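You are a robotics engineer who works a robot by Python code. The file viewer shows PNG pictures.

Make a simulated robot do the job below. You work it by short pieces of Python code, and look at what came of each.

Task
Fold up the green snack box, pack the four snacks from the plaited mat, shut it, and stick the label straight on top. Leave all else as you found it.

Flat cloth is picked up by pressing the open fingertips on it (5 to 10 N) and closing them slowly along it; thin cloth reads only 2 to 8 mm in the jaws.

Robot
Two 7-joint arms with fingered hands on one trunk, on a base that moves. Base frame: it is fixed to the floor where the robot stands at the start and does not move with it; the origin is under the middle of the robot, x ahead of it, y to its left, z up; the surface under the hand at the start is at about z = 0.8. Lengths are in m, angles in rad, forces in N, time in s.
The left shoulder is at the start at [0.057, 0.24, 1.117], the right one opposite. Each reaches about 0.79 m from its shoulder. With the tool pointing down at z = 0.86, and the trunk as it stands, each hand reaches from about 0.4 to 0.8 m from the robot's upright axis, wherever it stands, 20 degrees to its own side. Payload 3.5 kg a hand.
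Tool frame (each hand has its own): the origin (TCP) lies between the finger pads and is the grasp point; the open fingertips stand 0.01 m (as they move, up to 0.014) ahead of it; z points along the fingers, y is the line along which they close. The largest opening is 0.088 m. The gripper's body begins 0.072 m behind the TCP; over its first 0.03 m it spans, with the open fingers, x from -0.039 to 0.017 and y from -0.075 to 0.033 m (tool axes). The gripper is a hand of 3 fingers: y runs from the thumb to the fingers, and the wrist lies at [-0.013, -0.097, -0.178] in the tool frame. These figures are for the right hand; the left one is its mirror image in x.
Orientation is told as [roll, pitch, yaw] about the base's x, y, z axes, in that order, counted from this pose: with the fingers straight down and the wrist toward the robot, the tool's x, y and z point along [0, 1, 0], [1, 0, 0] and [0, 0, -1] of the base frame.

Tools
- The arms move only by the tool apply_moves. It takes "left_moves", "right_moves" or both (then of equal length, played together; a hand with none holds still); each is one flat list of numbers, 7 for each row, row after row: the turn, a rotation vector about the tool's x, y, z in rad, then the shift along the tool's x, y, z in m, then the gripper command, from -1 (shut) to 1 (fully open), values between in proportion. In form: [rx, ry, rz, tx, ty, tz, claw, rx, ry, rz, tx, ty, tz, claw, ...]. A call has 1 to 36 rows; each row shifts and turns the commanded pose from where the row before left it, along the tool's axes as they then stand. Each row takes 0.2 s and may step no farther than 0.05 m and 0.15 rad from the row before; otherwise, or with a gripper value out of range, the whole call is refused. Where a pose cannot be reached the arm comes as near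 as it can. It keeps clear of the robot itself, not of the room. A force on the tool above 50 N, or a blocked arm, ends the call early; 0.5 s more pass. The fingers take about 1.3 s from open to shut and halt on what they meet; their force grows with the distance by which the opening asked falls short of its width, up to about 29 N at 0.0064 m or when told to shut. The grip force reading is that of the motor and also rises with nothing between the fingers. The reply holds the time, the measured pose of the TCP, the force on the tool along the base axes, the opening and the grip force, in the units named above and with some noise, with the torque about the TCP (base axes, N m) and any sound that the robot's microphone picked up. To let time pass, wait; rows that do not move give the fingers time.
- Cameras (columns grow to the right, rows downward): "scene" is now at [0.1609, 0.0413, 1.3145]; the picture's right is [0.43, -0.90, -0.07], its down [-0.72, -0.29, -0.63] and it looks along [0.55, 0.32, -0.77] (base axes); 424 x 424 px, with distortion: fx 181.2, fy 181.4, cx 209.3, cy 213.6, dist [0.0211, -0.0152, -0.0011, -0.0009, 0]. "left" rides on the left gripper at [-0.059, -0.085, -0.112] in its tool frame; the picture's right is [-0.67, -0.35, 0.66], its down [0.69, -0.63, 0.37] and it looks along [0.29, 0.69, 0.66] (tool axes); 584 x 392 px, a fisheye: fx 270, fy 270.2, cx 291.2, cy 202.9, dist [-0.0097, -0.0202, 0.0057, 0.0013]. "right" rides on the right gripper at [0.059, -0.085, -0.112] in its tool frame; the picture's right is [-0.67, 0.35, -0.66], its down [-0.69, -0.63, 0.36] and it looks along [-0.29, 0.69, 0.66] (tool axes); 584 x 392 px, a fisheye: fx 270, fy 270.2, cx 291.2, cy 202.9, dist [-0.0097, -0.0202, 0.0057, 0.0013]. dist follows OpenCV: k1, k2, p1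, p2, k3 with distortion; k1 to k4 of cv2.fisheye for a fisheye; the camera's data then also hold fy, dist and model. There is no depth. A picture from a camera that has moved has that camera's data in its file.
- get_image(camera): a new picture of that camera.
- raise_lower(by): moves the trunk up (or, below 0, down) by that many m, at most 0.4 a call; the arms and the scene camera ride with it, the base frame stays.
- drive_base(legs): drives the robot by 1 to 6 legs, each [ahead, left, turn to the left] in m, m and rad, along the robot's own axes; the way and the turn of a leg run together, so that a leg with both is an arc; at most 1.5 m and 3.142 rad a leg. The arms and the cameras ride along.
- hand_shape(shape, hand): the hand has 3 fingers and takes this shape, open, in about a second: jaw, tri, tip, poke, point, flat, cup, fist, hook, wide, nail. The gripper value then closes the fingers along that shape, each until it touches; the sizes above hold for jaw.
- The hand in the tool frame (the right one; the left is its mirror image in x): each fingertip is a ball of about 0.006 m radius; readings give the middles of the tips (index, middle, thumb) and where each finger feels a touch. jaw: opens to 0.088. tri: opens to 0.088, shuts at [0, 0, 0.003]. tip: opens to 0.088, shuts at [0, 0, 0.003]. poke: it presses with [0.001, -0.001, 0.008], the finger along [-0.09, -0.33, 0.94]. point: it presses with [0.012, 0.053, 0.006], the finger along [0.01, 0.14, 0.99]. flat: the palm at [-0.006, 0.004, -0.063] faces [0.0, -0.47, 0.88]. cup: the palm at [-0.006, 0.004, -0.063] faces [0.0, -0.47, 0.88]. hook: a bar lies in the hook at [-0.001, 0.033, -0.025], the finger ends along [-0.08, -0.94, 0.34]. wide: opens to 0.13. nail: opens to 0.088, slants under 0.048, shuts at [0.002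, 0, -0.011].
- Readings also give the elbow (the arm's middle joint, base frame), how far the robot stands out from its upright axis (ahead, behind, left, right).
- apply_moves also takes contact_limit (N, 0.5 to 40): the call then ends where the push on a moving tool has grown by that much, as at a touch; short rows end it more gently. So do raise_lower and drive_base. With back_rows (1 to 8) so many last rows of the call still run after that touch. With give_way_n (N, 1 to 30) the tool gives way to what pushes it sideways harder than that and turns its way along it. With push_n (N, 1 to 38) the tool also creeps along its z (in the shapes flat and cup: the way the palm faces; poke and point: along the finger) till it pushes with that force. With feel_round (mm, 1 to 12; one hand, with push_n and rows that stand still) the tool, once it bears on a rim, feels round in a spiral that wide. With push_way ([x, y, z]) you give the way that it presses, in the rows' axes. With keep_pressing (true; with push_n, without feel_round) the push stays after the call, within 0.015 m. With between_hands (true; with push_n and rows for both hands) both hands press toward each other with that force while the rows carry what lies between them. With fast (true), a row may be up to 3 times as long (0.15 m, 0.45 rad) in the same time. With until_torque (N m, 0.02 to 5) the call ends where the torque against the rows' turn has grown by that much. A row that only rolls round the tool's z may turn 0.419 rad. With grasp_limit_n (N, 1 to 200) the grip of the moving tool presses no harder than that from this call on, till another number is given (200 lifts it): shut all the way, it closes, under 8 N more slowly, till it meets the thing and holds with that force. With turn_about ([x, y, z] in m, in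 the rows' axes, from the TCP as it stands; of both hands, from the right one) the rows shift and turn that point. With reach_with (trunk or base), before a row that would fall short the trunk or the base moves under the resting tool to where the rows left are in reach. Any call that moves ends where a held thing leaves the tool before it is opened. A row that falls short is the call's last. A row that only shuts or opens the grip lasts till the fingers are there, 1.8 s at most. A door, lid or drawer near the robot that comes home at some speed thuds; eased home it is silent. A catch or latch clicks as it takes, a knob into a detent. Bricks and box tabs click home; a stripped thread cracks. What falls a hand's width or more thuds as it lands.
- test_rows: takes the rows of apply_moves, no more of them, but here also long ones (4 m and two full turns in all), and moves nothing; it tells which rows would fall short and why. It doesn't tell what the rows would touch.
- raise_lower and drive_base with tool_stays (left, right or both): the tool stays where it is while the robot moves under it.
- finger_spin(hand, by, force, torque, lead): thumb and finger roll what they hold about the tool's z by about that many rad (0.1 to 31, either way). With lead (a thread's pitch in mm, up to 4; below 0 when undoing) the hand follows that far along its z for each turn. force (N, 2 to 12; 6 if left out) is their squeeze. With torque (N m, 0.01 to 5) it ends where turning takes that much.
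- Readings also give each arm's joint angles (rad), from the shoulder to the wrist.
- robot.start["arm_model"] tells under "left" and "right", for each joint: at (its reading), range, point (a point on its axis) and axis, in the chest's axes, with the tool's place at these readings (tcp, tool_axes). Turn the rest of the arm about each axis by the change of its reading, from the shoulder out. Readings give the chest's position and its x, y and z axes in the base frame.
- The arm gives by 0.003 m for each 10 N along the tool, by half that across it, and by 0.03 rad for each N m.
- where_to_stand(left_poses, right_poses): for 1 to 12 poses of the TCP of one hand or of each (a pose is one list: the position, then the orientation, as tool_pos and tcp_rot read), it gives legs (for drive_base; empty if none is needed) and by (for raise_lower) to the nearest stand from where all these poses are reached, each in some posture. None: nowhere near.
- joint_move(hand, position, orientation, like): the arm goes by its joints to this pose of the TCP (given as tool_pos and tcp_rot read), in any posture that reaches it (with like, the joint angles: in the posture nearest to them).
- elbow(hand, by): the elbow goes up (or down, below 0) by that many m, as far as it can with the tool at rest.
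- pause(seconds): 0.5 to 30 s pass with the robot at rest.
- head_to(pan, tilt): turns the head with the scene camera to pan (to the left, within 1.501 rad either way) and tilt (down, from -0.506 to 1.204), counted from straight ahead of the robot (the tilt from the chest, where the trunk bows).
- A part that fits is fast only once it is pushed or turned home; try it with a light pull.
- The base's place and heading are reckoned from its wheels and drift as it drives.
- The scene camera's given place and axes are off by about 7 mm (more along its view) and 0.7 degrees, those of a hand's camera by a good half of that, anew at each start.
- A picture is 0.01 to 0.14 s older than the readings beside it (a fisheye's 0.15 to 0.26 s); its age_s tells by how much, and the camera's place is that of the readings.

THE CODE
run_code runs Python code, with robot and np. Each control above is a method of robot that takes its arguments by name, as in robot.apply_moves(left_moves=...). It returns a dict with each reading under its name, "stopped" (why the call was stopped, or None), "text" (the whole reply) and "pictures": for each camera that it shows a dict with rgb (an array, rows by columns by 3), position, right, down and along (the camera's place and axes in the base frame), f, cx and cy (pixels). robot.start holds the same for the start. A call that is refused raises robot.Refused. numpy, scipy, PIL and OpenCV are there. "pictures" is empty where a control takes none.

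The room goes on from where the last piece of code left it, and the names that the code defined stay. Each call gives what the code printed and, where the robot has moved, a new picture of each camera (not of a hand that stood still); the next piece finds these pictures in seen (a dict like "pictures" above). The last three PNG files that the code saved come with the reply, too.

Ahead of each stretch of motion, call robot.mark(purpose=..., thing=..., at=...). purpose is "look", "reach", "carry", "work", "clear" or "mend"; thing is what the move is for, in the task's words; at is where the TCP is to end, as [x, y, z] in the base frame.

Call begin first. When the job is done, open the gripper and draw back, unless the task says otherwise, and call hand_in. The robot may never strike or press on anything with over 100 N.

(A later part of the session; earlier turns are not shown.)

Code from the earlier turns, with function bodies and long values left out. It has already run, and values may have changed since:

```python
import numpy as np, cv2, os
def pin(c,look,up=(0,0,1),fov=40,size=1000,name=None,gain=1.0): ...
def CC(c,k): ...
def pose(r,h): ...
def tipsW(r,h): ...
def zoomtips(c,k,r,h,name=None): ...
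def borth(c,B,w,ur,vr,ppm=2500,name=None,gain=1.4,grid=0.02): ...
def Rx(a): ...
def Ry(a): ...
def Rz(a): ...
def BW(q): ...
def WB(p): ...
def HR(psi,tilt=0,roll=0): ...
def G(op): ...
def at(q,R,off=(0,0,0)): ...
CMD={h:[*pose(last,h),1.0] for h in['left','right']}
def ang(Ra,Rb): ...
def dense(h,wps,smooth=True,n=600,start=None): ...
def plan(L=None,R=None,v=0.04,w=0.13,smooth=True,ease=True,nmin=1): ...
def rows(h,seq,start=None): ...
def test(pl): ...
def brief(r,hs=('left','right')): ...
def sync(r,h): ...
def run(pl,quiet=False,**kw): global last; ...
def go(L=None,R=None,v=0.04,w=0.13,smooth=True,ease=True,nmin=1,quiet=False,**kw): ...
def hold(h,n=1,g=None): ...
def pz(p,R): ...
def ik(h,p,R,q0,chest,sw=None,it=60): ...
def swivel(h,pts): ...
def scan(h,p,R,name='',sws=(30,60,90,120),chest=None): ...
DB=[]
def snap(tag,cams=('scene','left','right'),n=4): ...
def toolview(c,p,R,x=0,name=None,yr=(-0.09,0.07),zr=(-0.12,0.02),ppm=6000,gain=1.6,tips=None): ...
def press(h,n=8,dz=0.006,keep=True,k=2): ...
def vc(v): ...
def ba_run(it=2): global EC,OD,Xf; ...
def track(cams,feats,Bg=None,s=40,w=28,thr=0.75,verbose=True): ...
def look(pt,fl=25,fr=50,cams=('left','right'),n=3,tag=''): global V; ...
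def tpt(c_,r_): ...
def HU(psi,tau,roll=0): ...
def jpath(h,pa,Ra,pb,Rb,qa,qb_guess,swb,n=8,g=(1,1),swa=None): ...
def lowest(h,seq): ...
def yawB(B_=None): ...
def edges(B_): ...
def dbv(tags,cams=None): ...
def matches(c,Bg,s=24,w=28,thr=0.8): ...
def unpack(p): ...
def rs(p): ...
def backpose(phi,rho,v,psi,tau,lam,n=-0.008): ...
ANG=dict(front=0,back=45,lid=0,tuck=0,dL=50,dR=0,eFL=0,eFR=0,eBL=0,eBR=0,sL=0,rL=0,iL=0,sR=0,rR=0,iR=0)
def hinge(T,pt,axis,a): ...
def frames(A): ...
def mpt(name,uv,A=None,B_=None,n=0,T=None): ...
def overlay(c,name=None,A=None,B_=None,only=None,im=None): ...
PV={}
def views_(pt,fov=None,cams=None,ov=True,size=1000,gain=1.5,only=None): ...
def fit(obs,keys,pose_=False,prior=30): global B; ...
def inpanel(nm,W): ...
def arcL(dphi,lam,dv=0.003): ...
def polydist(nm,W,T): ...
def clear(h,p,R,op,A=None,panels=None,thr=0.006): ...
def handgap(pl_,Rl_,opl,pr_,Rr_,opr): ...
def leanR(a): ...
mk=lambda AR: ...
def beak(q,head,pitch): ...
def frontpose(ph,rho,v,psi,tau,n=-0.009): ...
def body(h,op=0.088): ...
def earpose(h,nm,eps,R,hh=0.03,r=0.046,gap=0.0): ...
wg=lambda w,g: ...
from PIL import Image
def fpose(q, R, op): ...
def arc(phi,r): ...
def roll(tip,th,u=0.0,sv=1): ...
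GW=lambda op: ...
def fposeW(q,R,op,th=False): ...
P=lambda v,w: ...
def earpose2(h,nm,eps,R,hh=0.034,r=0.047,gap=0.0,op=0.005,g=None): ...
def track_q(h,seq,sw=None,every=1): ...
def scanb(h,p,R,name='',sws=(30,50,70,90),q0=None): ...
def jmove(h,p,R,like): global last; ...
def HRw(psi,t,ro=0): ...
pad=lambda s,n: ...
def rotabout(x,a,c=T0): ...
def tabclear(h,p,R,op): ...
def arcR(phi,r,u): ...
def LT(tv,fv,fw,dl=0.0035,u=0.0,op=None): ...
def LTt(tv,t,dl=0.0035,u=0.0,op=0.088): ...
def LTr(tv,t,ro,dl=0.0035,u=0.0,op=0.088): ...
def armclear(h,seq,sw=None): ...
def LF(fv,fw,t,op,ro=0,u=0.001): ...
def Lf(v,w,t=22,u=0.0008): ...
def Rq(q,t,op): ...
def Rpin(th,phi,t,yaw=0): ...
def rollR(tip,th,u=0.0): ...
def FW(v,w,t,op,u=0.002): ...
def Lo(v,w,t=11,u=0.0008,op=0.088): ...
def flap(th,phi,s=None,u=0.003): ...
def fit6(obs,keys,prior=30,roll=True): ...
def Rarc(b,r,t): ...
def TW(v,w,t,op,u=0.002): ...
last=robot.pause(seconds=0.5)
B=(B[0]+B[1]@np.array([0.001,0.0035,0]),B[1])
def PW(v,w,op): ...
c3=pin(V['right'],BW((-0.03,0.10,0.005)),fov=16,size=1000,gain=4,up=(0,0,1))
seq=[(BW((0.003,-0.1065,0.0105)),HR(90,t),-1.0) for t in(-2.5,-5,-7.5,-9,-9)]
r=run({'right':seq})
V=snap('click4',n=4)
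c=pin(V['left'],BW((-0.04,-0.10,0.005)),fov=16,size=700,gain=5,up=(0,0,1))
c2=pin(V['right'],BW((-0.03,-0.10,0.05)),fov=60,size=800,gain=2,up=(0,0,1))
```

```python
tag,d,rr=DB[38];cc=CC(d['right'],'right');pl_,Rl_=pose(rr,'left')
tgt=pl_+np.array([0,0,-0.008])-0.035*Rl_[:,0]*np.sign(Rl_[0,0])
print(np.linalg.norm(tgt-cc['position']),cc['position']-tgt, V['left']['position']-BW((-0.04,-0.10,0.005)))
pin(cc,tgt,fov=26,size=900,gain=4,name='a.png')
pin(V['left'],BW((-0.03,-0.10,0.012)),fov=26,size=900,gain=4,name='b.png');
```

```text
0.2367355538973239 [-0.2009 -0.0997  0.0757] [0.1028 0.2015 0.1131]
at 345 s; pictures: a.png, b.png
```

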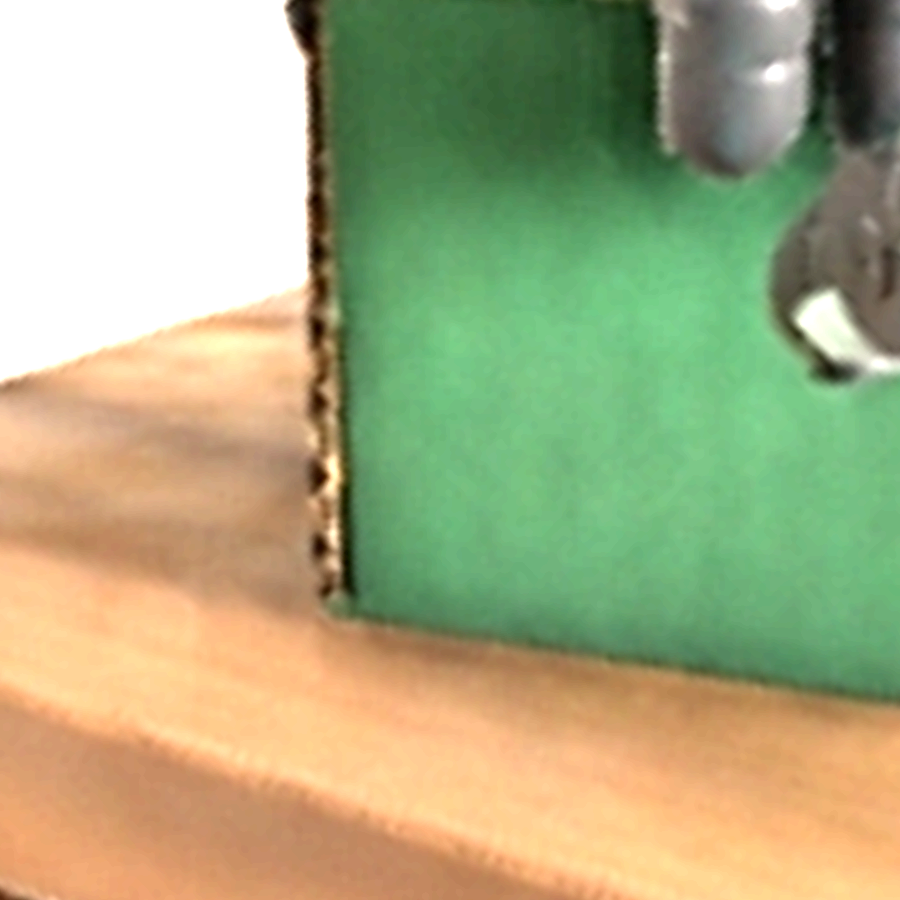

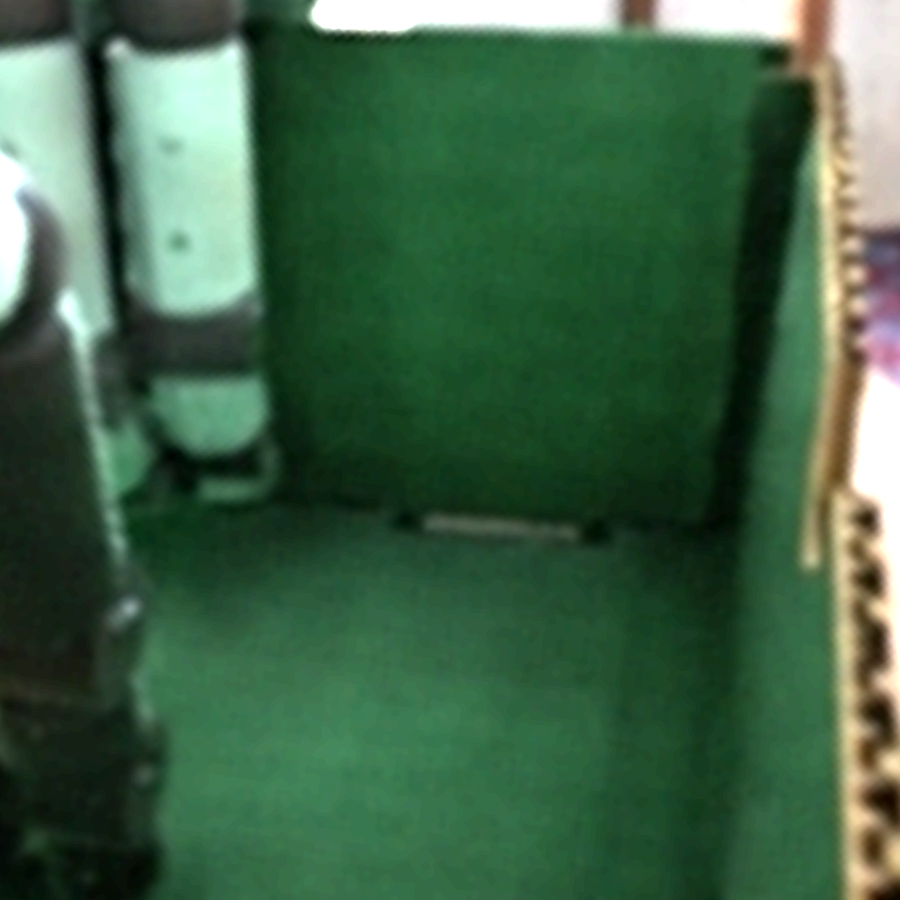

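```python
seq=[(BW((0.003,-0.1055,0.0115)),HR(90,-6),GW(0.010)),(BW((0.003,-0.104,0.0125)),HR(90,-3),GW(0.014)),PW(0.102,0.0135,0.019),PW(0.102,0.0135,0.019),PW(0.102,0.0135,0.019)]
robot.mark(purpose='work',thing='green snack box, right inner wall tabs',at=[float(x) for x in seq[-1][0]])
r=run({'right':seq});brief(r,('left',))
V=snap('ease',n=4)
c=pin(V['left'],BW((-0.03,-0.10,0.012)),fov=26,size=900,gain=4,name='a.png')
c2=pin(V['right'],BW((-0.03,-0.10,0.05)),fov=60,size=800,gain=2,name='b.png')
```

```text
t 346.8 stopped: None {}
  right tcpB [ 0.0033 -0.1031  0.0131] err [-0.4 -1.  -0.4] 0.005 F [ 0.1 -1.1 -0.2] open 0.0177 0.0 elbow [0.3633, 0.0782, 0.9227]
    tipsB [[-0.0028, -0.0915, 0.0105], [0.0106, -0.0939, 0.0136], [0.0026, -0.1141, 0.012]] q [0.927, 0.368, -0.829, 1.765, 1.14, -1.497, 0.653]
   > left_mean force: [-0.29, -1.16, 19.07]
   > left_touch: [-, [0.0073, 0.0511, 0.0109], [-0.0048, -0.0532, 0.0062]]
   > right_mean force: [-0.05, -0.79, 0.33]
   > right_touch: [-, [-0.0074, 0.0035, 0.0004], [-0.0003, -0.0057, 0.0012]]
   > right joints allow a turn about the tool's z of: [1.396, -2.443]
t 346.8 stopped: None {}
  left tcpB [-0.0034  0.0309  0.0084] err [ 0.5 -2.9  5.4] 0.017 F [-0.1 -0.2 18.4] open 0.0773 0.1 elbow [0.3861, 0.6982, 0.9758]
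    tipsB [[-0.0097, -0.0171, 0.0069], [0.0045, -0.019, 0.0065], [-0.0031, 0.0795, 0.0069]] q [1.052, 0.55, -0.508, 1.037, 2.313, -2.238, -0.888]
   > left_mean force: [-0.29, -1.16, 19.07]
   > left_touch: [-, [0.0073, 0.0511, 0.0109], [-0.0048, -0.0532, 0.0062]]
   > right_mean force: [-0.05, -0.79, 0.33]
   > right_touch: [-, [-0.0074, 0.0035, 0.0004], [-0.0003, -0.0057, 0.0012]]
   > right joints allow a turn about the tool's z of: [1.396, -2.443]
at 348 s; pictures: scene, right, a.png, b.png
```

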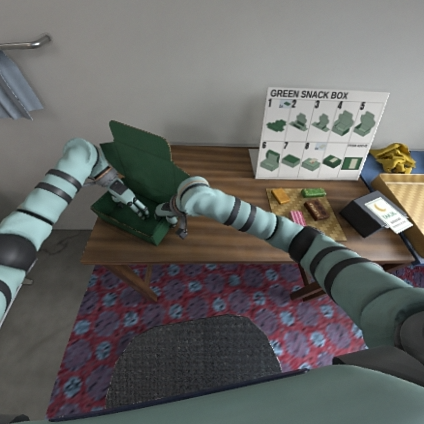

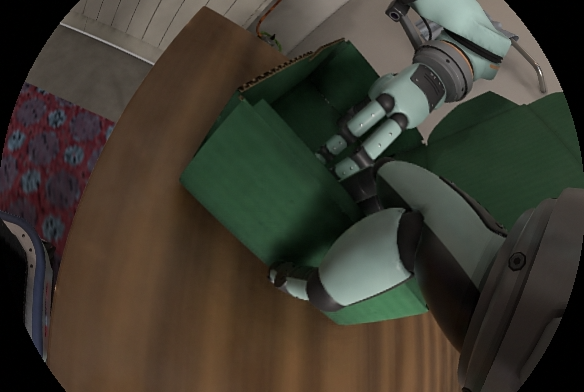

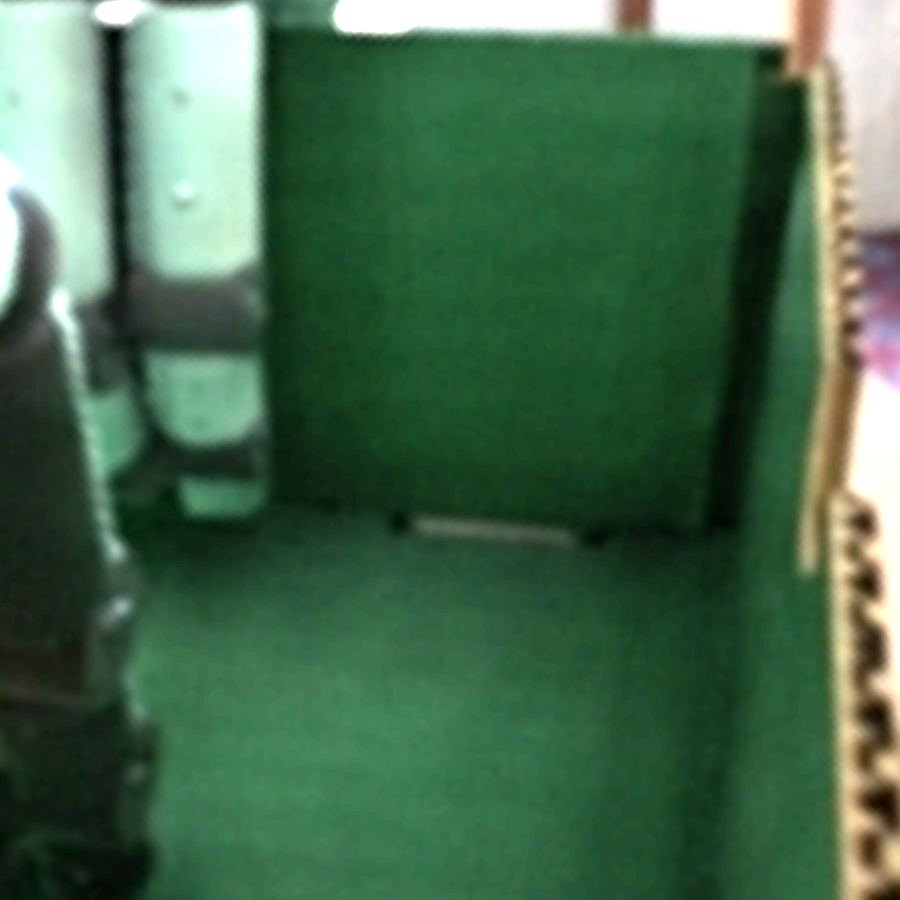

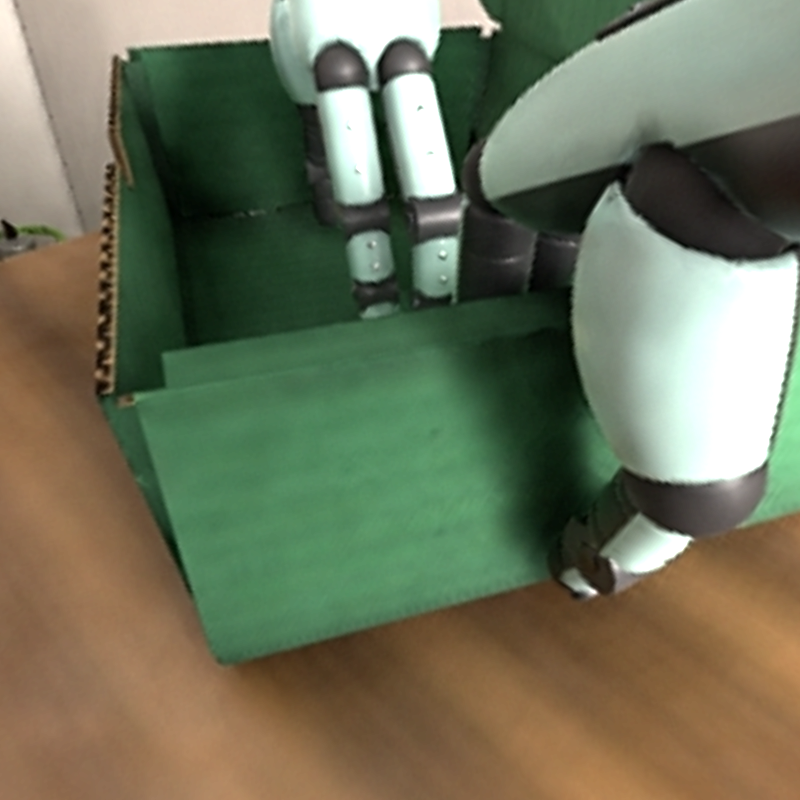

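```python
seq=[PW(0.102,0.015,0.026),PW(0.1025,0.018,0.032),PW(0.1025,0.018,0.032)]
robot.mark(purpose='clear',thing='green snack box, right wall',at=[float(x) for x in seq[-1][0]])
r=run({'right':seq})
V=snap('ease2',n=4)
c=pin(V['left'],BW((-0.01,-0.10,0.025)),fov=36,size=900,gain=4,name='a.png')
c2=pin(V['right'],BW((-0.03,-0.10,0.05)),fov=60,size=800,gain=2,name='b.png')
```

```text
t 349.2 stopped: None {}
  right tcpB [ 0.0034 -0.1024  0.0167] err [ 0.4 -0.1 -1.3] 0.006 F [-0.3  0.6  0.9] open 0.0311 0.1 elbow [0.3608, 0.0806, 0.9229]
    tipsB [[-0.0012, -0.0814, 0.0133], [0.0131, -0.0807, 0.014], [0.0038, -0.1252, 0.0143]] q [0.934, 0.372, -0.826, 1.77, 1.148, -1.506, 0.661]
   > left_touch: [-, [0.0074, 0.0521, 0.0097], [-0.0042, -0.0525, 0.0058]]
   > right joints allow a turn about the tool's z of: [1.396, -2.618]
at 350 s; pictures: scene, right, a.png, b.png
```

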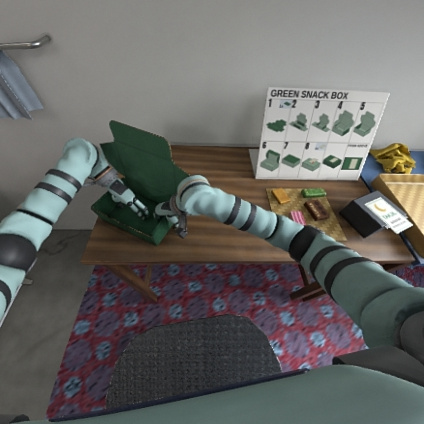

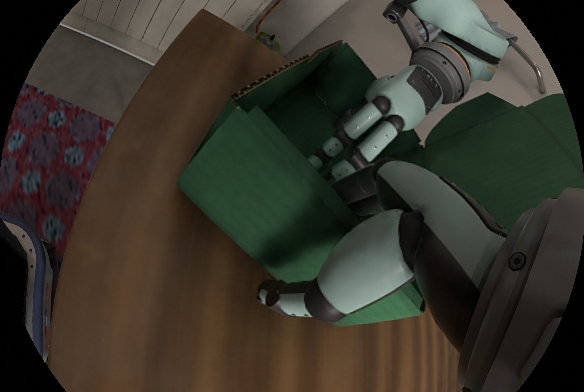

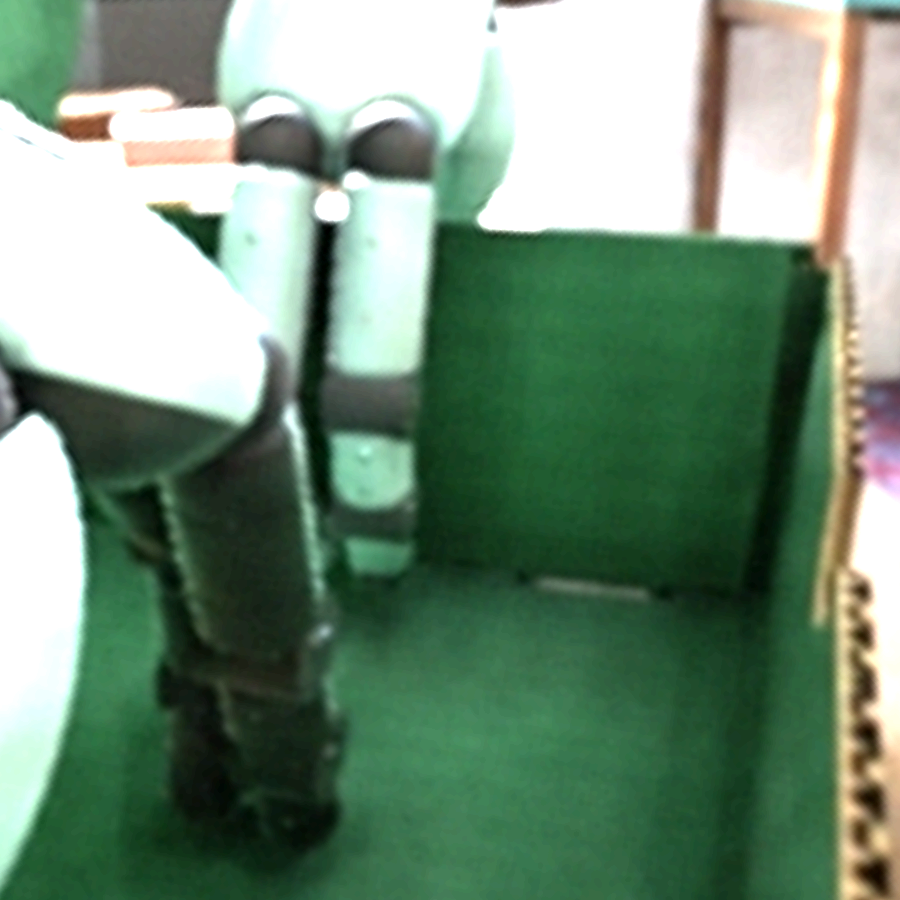

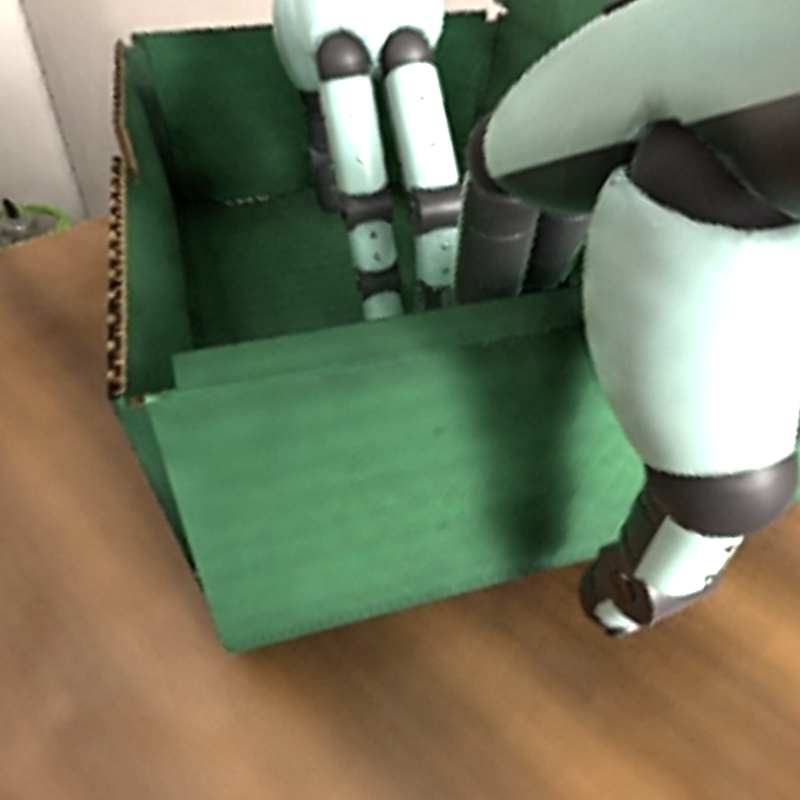

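```python
PV['left']=c;PV['right']=c2;PV['scene']=pin(V['scene'],BW((0,-0.02,0.03)),fov=36,size=1000,gain=2,up=(1,0,1))
ANG.update(sR=90,rR=88,iR=92,front=86)
obs=[('left','base',(-0.022,-0.103),(519,577)),('left','base',(-0.051,-0.103),(668,593)),('left','iR',(-0.067,-0.182),(790,243)),
('right','sR',(-0.071,-0.175),(147,397)),('right','base',(-0.071,-0.111),(232,650)),('right','rR',(-0.067,-0.182),(174,355)),('right','front',(-0.135,-0.1065),(115,398)),('right','front',(-0.135,0.1065),(124,42)),('right','rL',(-0.067,0.178),(133,35))]
fit(obs,['sR','front'],pose_=True)
views_(BW((0,-0.05,0.03)),fov=dict(scene=36,left=60,right=80),gain=2)
brief(last,('right',))
```

```text
{'sR': np.float64(91.8), 'front': np.float64(87.5)} [0.5813 0.5061 0.802 ] -33.57 res mm [2.3 1.2 2.1 1.2 3.5 1.8 1.6 3.1 1.6]
t 349.2 stopped: None {}
  right tcpB [ 0.0021 -0.1045  0.0167] err [ 0.4 -0.1 -1.3] 0.006 F [-0.3  0.6  0.9] open 0.0311 0.1 elbow [0.3608, 0.0806, 0.9229]
    tipsB [[-0.0026, -0.0836, 0.0133], [0.0117, -0.0828, 0.014], [0.0027, -0.1273, 0.0143]] q [0.934, 0.372, -0.826, 1.77, 1.148, -1.506, 0.661]
   > left_touch: [-, [0.0074, 0.0521, 0.0097], [-0.0042, -0.0525, 0.0058]]
   > right joints allow a turn about the tool's z of: [1.396, -2.618]
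at 350 s; pictures: v_scene.png, v_left.png, v_right.png
```

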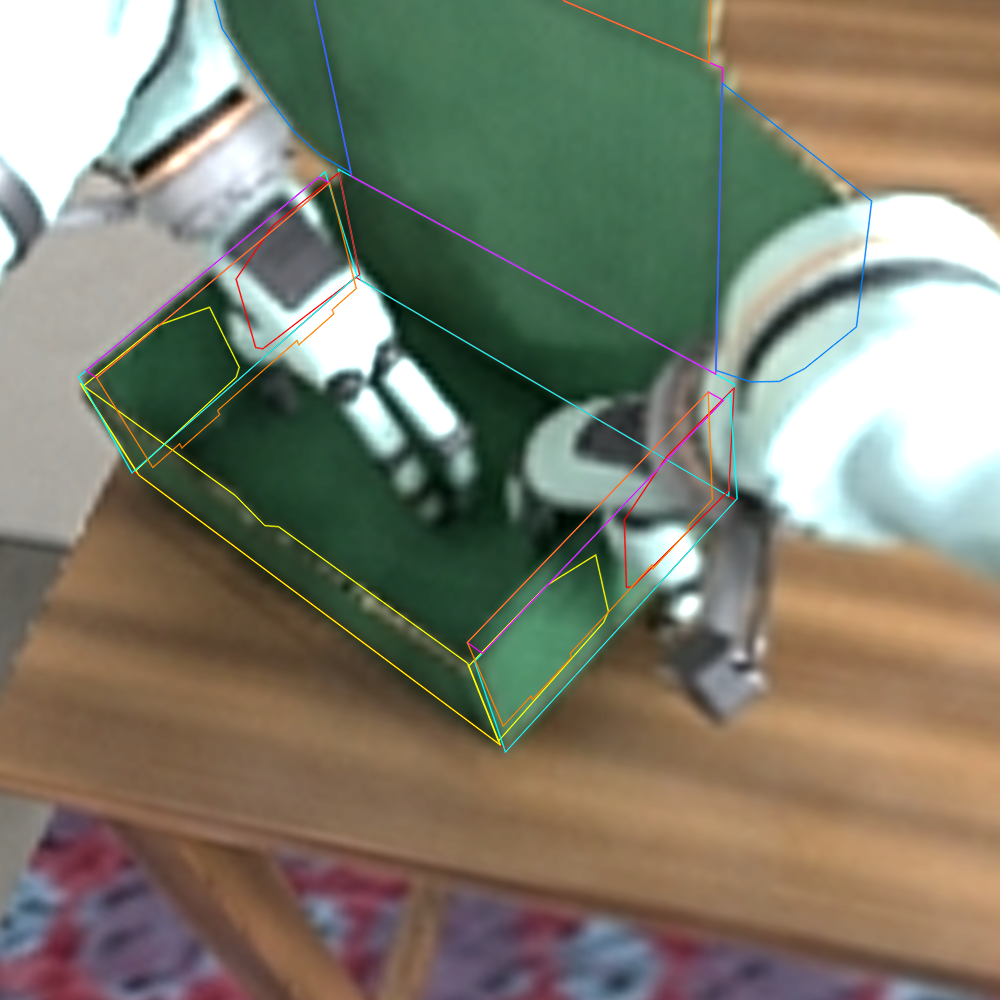

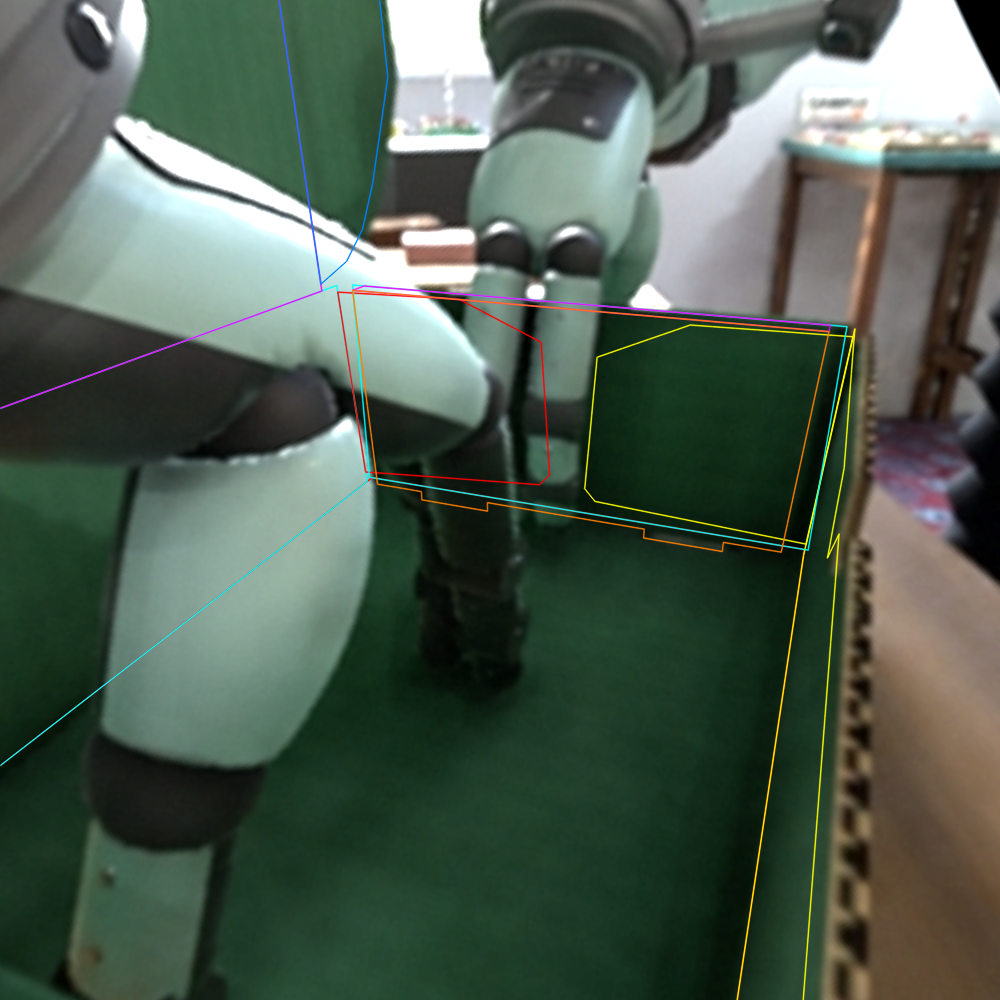

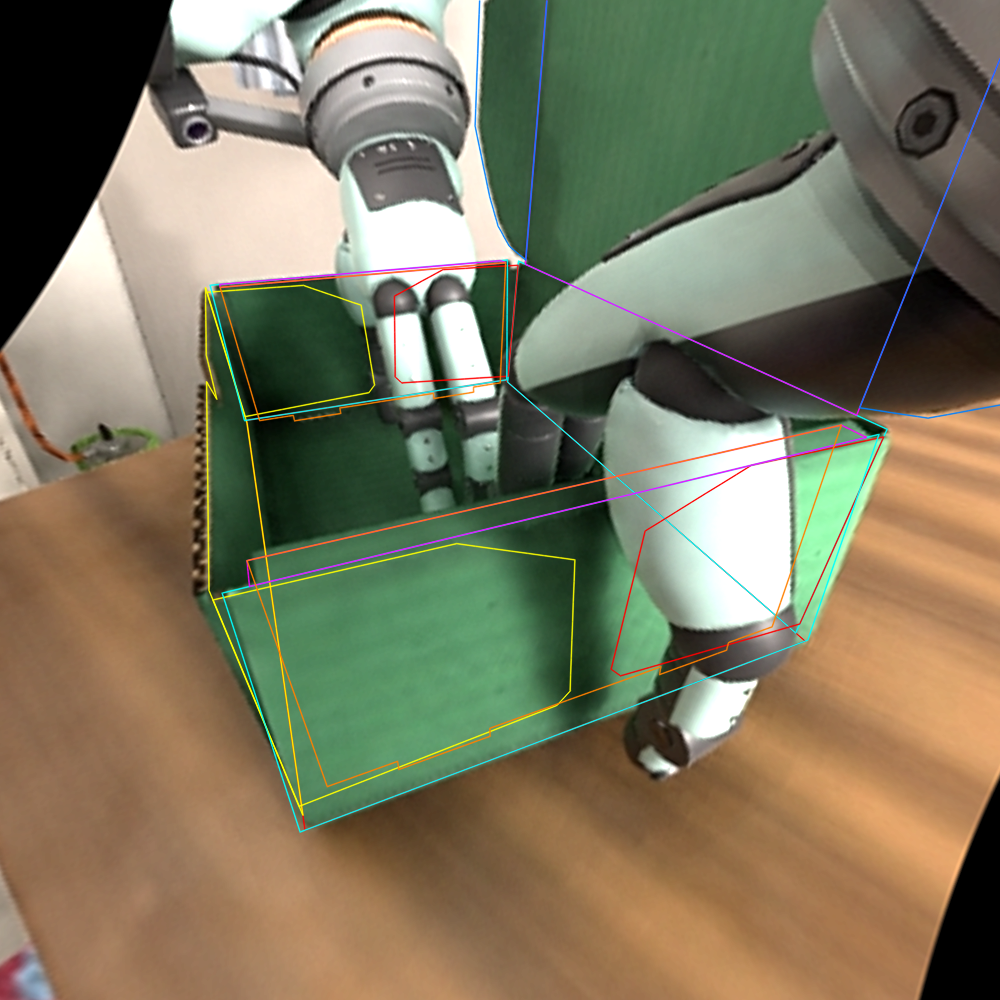

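```python
Rv=HR(90,0)
wp=[PW(0.105,0.060,0.032),PW(0.110,0.084,0.032),PW(0.124,0.087,0.032),PW(0.1255,0.079,0.032)]
robot.mark(purpose='work',thing='green snack box, top of the right wall',at=[float(x) for x in PW(0.1255,0.074,0.032)[0]])
seq=plan(R=wp,v=0.02)['right']+[PW(0.1255,w,0.032) for w in(0.075,0.072,0.070,0.0685,0.0685)]
r=run({'right':seq});brief(r,('left',))
V=snap('presstop',n=4)
c=pin(V['left'],BW((-0.01,-0.10,0.035)),fov=36,size=900,gain=4,name='a.png')
c2=pin(V['right'],BW((-0.01,-0.10,0.05)),fov=60,size=800,gain=2,name='b.png')
```

```text
t 353.4 stopped: None {'heard': 'click, click'}
  right tcpB [ 0.0042 -0.1243  0.0742] err [1.7 0.3 5.7] 0.017 F [ 0.2  1.  16. ] open 0.0331 0.1 elbow [0.3769, 0.062, 0.9429]
    tipsB [[0.0001, -0.102, 0.0716], [0.013, -0.1032, 0.0725], [0.0049, -0.147, 0.072]] q [0.991, 0.443, -0.761, 1.92, 1.297, -1.656, 0.789]
   > left_touch: [-, [0.007, 0.0525, 0.0097], [-0.0035, -0.0537, 0.0061]]
   > right_touch: [[0.0047, 0.0208, 0.0095], [-0.0076, 0.0197, 0.0089], -]
   > right joints allow a turn about the tool's z of: [1.222, -2.269]
   > heard: click, click
t 353.4 stopped: None {'heard': 'click, click'}
  left tcpB [-0.0057  0.0291  0.0083] err [ 0.5 -2.5  5.3] 0.017 F [ 1.1  1.6 19.3] open 0.077 0.1 elbow [0.3861, 0.6982, 0.9758]
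    tipsB [[-0.0116, -0.019, 0.0069], [0.0019, -0.0212, 0.0057], [-0.0059, 0.0776, 0.0067]] q [1.054, 0.55, -0.506, 1.033, 2.311, -2.238, -0.888]
   > left_touch: [-, [0.007, 0.0525, 0.0097], [-0.0035, -0.0537, 0.0061]]
   > right_touch: [[0.0047, 0.0208, 0.0095], [-0.0076, 0.0197, 0.0089], -]
   > right joints allow a turn about the tool's z of: [1.222, -2.269]
   > heard: click, click
at 355 s; pictures: scene, right, a.png, b.png
```

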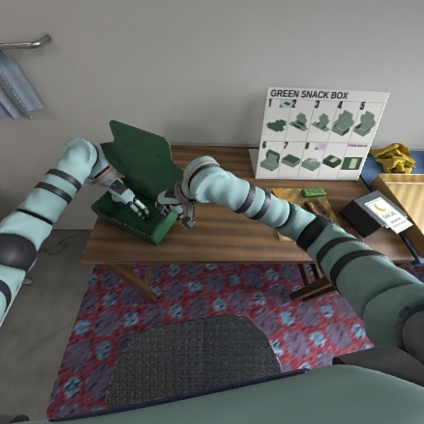

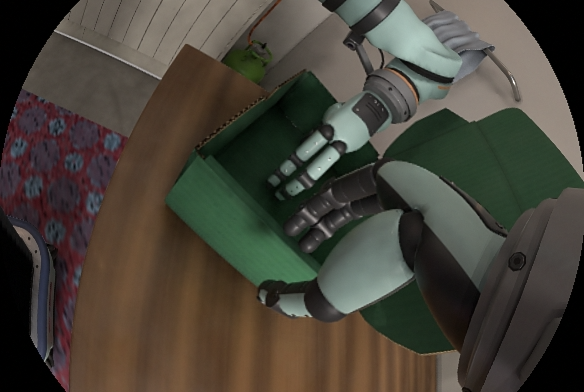

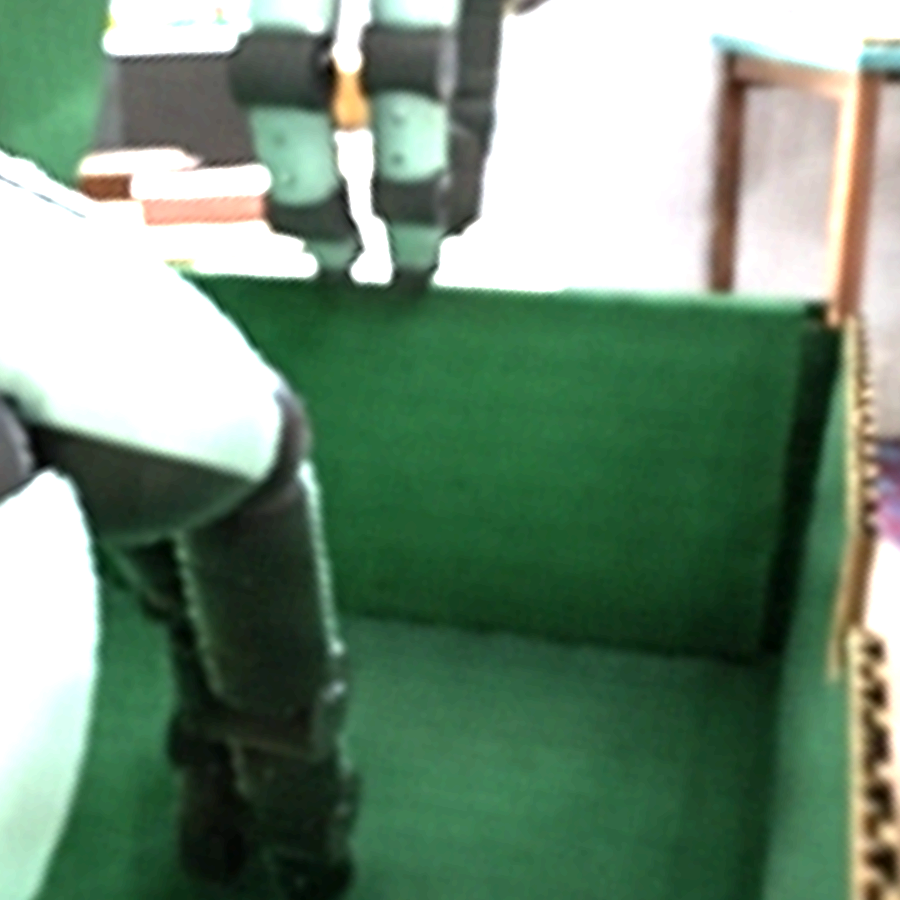

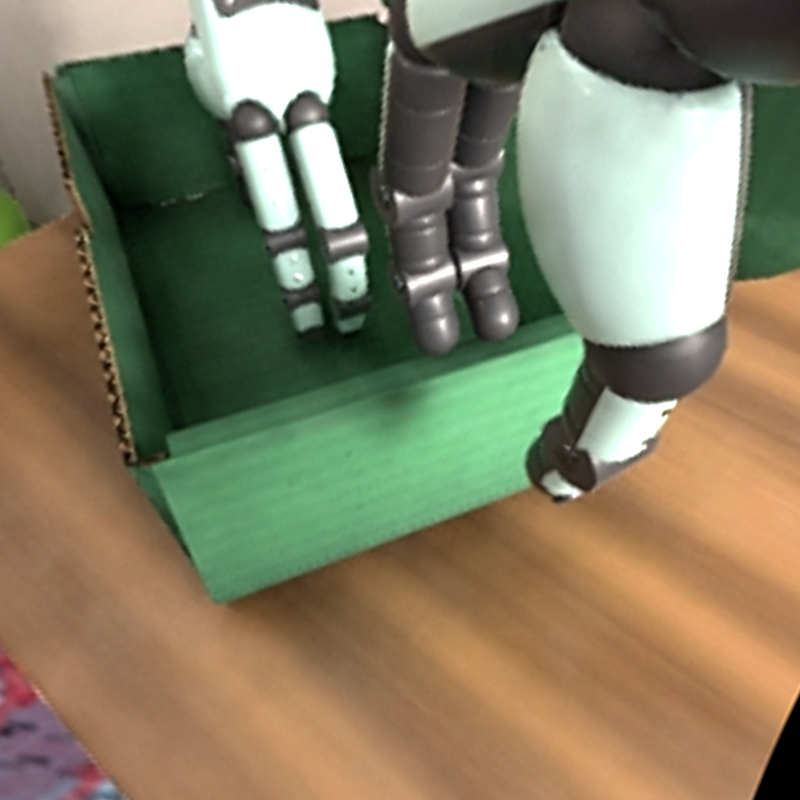

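```python
ANG.update(sR=91,rR=89,iR=90,front=86,back=85)
B1=B;o2=np.array([0.548,0.360,0.802]);y1=yawB();y2=-3.0
loc={h:(WB(CMD[h][0])+[0,0,dz],B[1].T@CMD[h][1],CMD[h][2]) for h,dz in(('left',0.0022),('right',0.0028))}
n=14;s=np.linspace(0,1,n+1);s=3*s**2-2*s**3
pl={h:[] for h in loc}
for f in s:
    Rb=Rz(y1+(y2-y1)*f);ob=B1[0]+(o2-B1[0])*f
    for h,(q,Rl,g) in loc.items(): pl[h].append((ob+Rb@q,Rb@Rl,g))
t_=test(pl)
robot.mark(purpose='carry',thing='green snack box',at=[float(x) for x in pl['right'][-1][0]])
r=run(pl);B=(o2,Rz(y2));brief(r)
V=snap('moved');views_(BW((0,0,0.06)),fov=dict(scene=50,left=80,right=80),gain=1.8)
```

```text
every row is in reach
left fingertips at the last pose, as now bent (base frame): [[0.534, 0.344, 0.804], [0.548, 0.341, 0.804], [0.544, 0.439, 0.804]]
right fingertips at the last pose, as now bent (base frame): [[0.541, 0.257, 0.868], [0.555, 0.256, 0.869], [0.543, 0.211, 0.87]]
t 361.0 stopped: None {}
  left tcpB [ 0.0328 -0.1172  0.0082] err [ 1.7 -0.9  3. ] 0.005 F [1.7 1.5 9.7] open 0.0778 0.0 elbow [0.3501, 0.672, 0.919]
    tipsB [[0.0522, -0.1616, 0.0063], [0.0668, -0.1591, 0.0063], [0.0093, -0.0752, 0.0067]] q [0.867, 0.403, -0.538, 1.557, 1.747, -1.733, -0.278]
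  right tcpB [ 0.1201 -0.2471  0.0701] err [ 0.4 -0.7 -1.2] 0.008 F [-0.5  0.2  0.1] open 0.0318 0.2 elbow [0.3384, -0.0462, 0.9727]
    tipsB [[0.1046, -0.23, 0.0662], [0.1176, -0.2224, 0.0657], [0.1321, -0.2664, 0.0682]] q [0.869, 0.801, -0.52, 1.773, 1.983, -1.665, -0.169]
   > left_touch: [-, [0.0094, 0.0565, 0.0092], [-0.0028, -0.0546, 0.0066]]
   > left joints allow a turn about the tool's z of: [3.84, -2.094]
   > right joints allow a turn about the tool's z of: [1.92, -1.571]
t 361.0 stopped: None {}
  left tcpB [-0.0058  0.03    0.0082] err [ 1.7 -0.9  3. ] 0.005 F [2.2 0.4 9.7] open 0.0778 0.0 elbow [0.3501, 0.672, 0.919]
    tipsB [[-0.0117, -0.018, 0.0063], [0.0023, -0.0233, 0.0063], [-0.0046, 0.0782, 0.0067]] q [0.867, 0.403, -0.538, 1.557, 1.747, -1.733, -0.278]
  right tcpB [ 0.0034 -0.1262  0.0701] err [ 0.4 -0.7 -1.2] 0.008 F [-0.3  0.4  0.1] open 0.0318 0.2 elbow [0.3384, -0.0462, 0.9727]
    tipsB [[-0.0013, -0.1036, 0.0662], [0.0138, -0.1036, 0.0657], [0.0039, -0.1489, 0.0682]] q [0.869, 0.801, -0.52, 1.773, 1.983, -1.665, -0.169]
   > left_touch: [-, [0.0094, 0.0565, 0.0092], [-0.0028, -0.0546, 0.0066]]
   > left joints allow a turn about the tool's z of: [3.84, -2.094]
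   > right joints allow a turn about the tool's z of: [1.92, -1.571]
at 362 s; pictures: scene, right, left, v_scene.png, v_left.png, v_right.png
```

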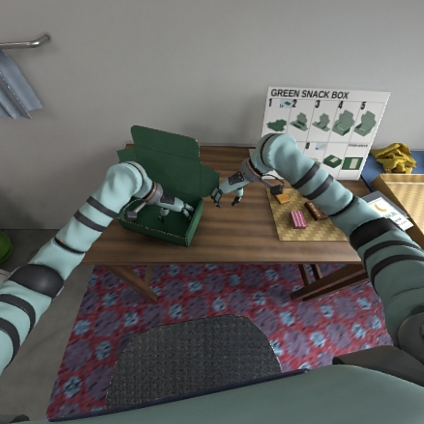

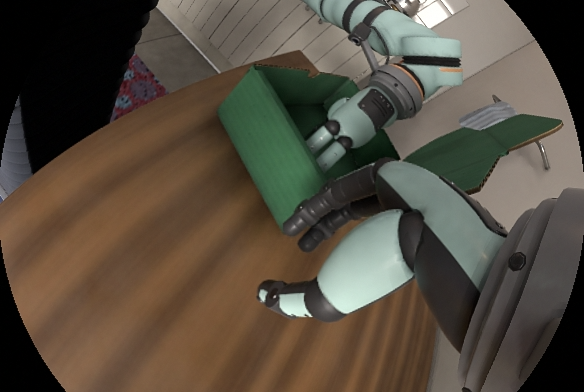

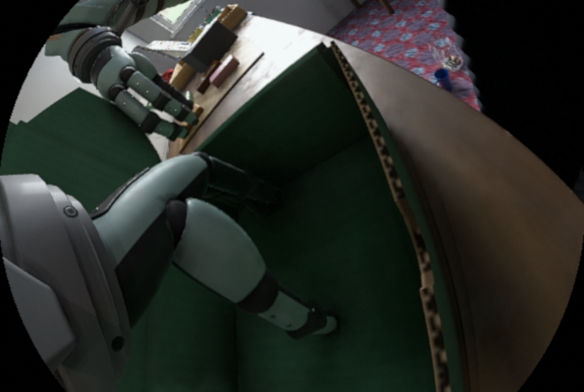

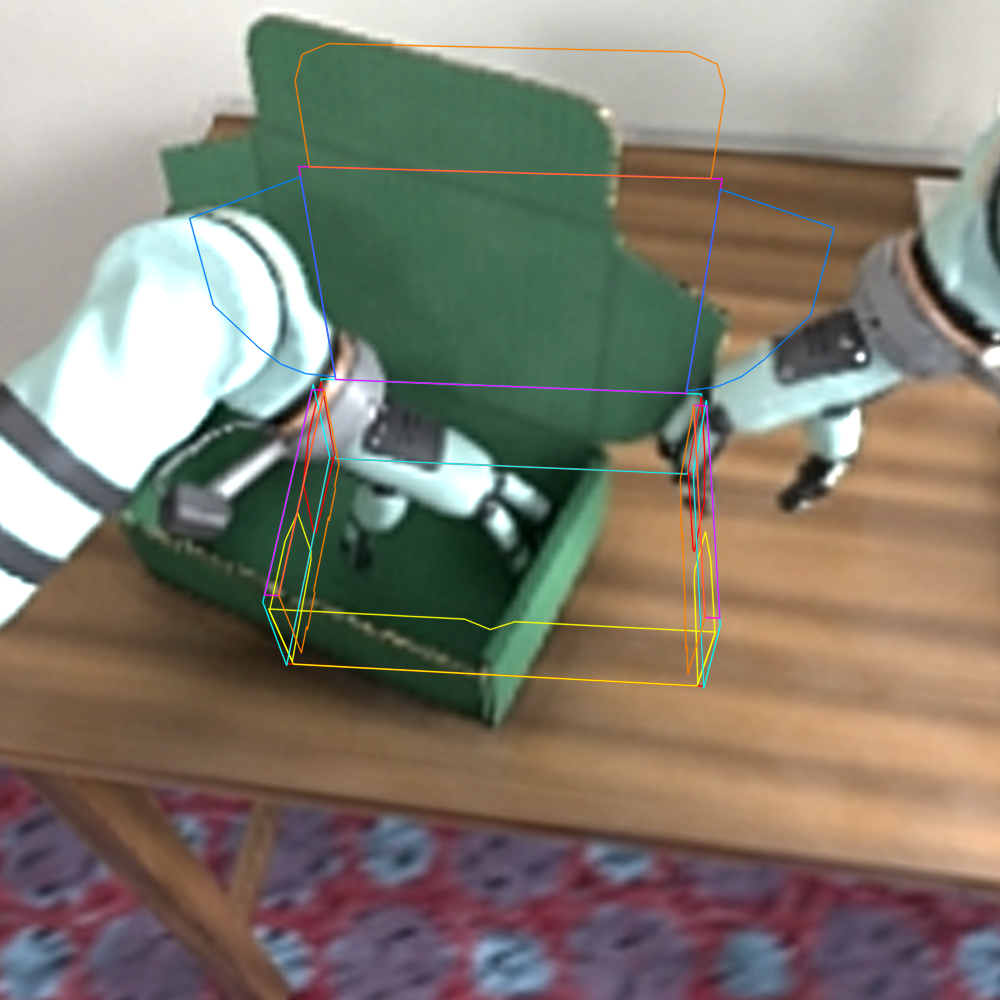

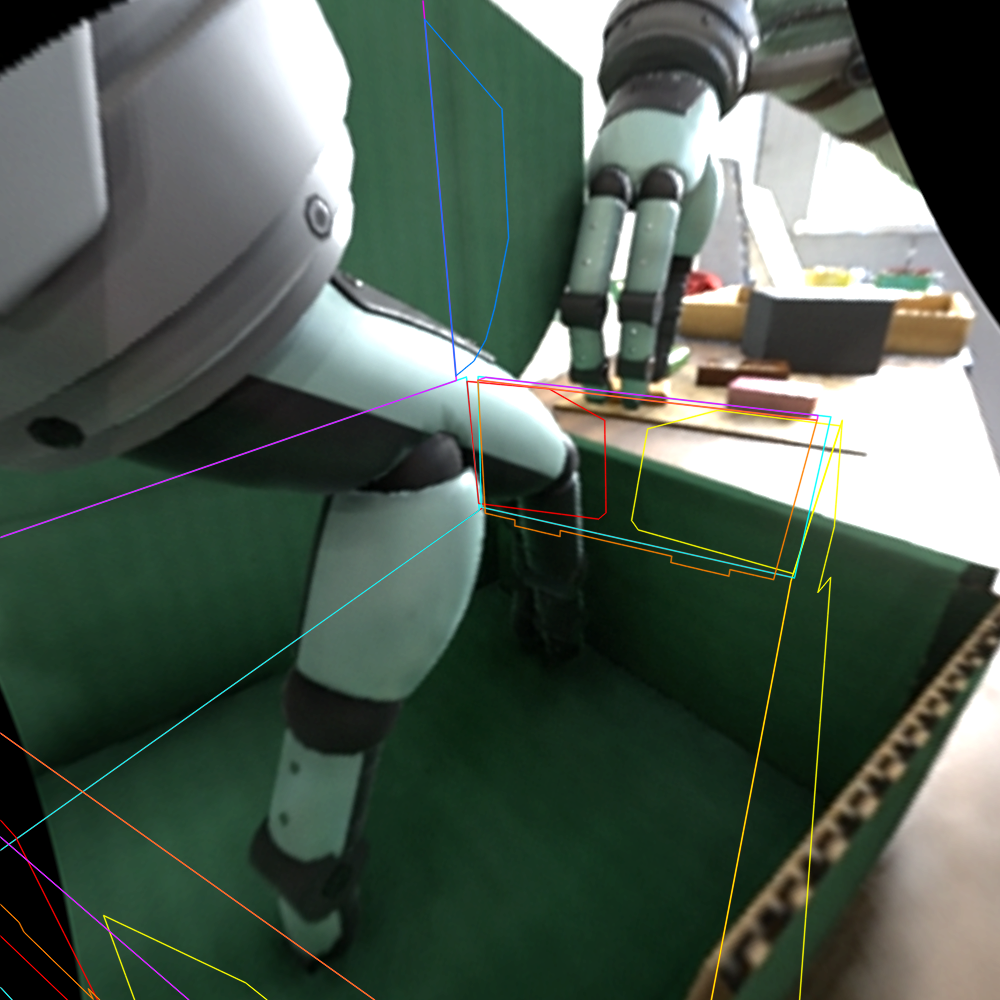

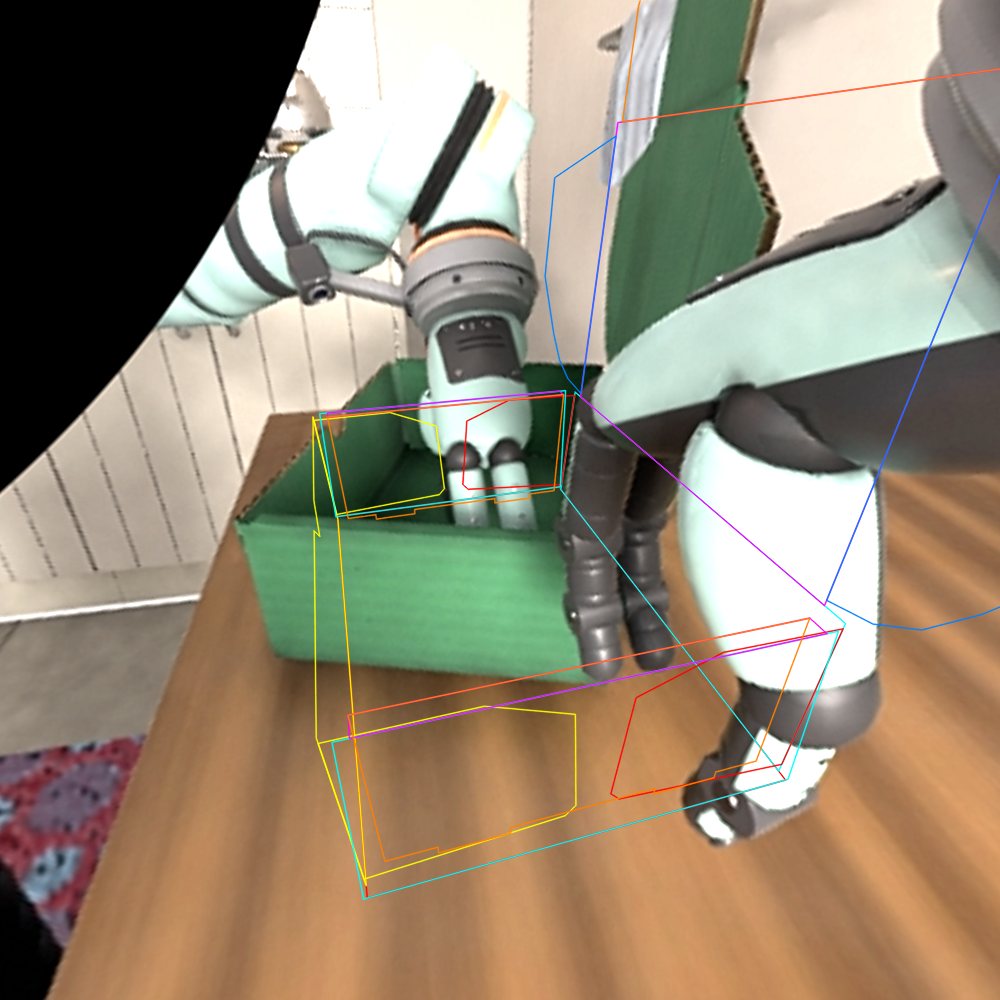

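```python
B=(np.array([0.535,0.43,0.802]),Rz(-22))
obs=[('scene','base',(-0.071,-0.111),(495,724)),('scene','front',(-0.135,-0.1065),(484,675)),('scene','front',(-0.135,0.1065),(120,518)),('scene','sR',(0.071,-0.175),(608,455)),('scene','lid',(0.2705,-0.098),(614,215)),
('right','front',(-0.135,-0.1065),(239,520)),('right','base',(-0.071,-0.111),(276,657)),('right','front',(-0.135,0.1065),(389,360)),('left','rR',(-0.067,-0.182),(968,566))]
fit(obs,['lid'],pose_=True);edges(B);brief(last)
views_(BW((0,0,0.08)),fov=dict(scene=46,left=80,right=80),gain=1.8,cams=['scene'])
S=snap('mat',cams=('scene',),n=10)['scene']
cm=pin(S,(0.55,-0.06,0.81),fov=26,size=1000,gain=1.5,up=(1,0,1),name='a.png')
cb=pin(S,(0.71,-0.10,0.92),fov=34,size=1000,gain=1.2,up=(0,0,1),name='b.png')
```

```text
{'lid': np.float64(-1.7)} [0.5581 0.4325 0.802 ] -24.5 res mm [2.7 1.6 6.4 2.9 3.2 1.4 1.8 1.  4.9]
left edge v at u=-.07,.07,.175,.22: [np.float64(0.206), np.float64(0.25), np.float64(0.284), np.float64(0.298)]  front edge u at v=.11,.06,0,-.11: [np.float64(-0.185), np.float64(-0.169), np.float64(-0.151), np.float64(-0.117)]
t 361.0 stopped: None {}
  left tcpB [ 0.0045 -0.0443  0.0082] err [ 1.7 -0.9  3. ] 0.005 F [1.9 1.2 9.7] open 0.0778 0.0 elbow [0.3501, 0.672, 0.919]
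    tipsB [[0.0167, -0.0912, 0.0063], [0.0316, -0.0911, 0.0063], [-0.012, 0.0009, 0.0067]] q [0.867, 0.403, -0.538, 1.557, 1.747, -1.733, -0.278]
  right tcpB [ 0.0703 -0.1863  0.0701] err [ 0.4 -0.7 -1.2] 0.008 F [-0.4  0.2  0.1] open 0.0318 0.2 elbow [0.3384, -0.0462, 0.9727]
    tipsB [[0.0577, -0.1671, 0.0662], [0.0718, -0.1615, 0.0657], [0.0791, -0.2073, 0.0682]] q [0.869, 0.801, -0.52, 1.773, 1.983, -1.665, -0.169]
   > left_touch: [-, [0.0094, 0.0565, 0.0092], [-0.0028, -0.0546, 0.0066]]
   > left joints allow a turn about the tool's z of: [3.84, -2.094]
   > right joints allow a turn about the tool's z of: [1.92, -1.571]
at 365 s; pictures: v_scene.png, a.png, b.png
```

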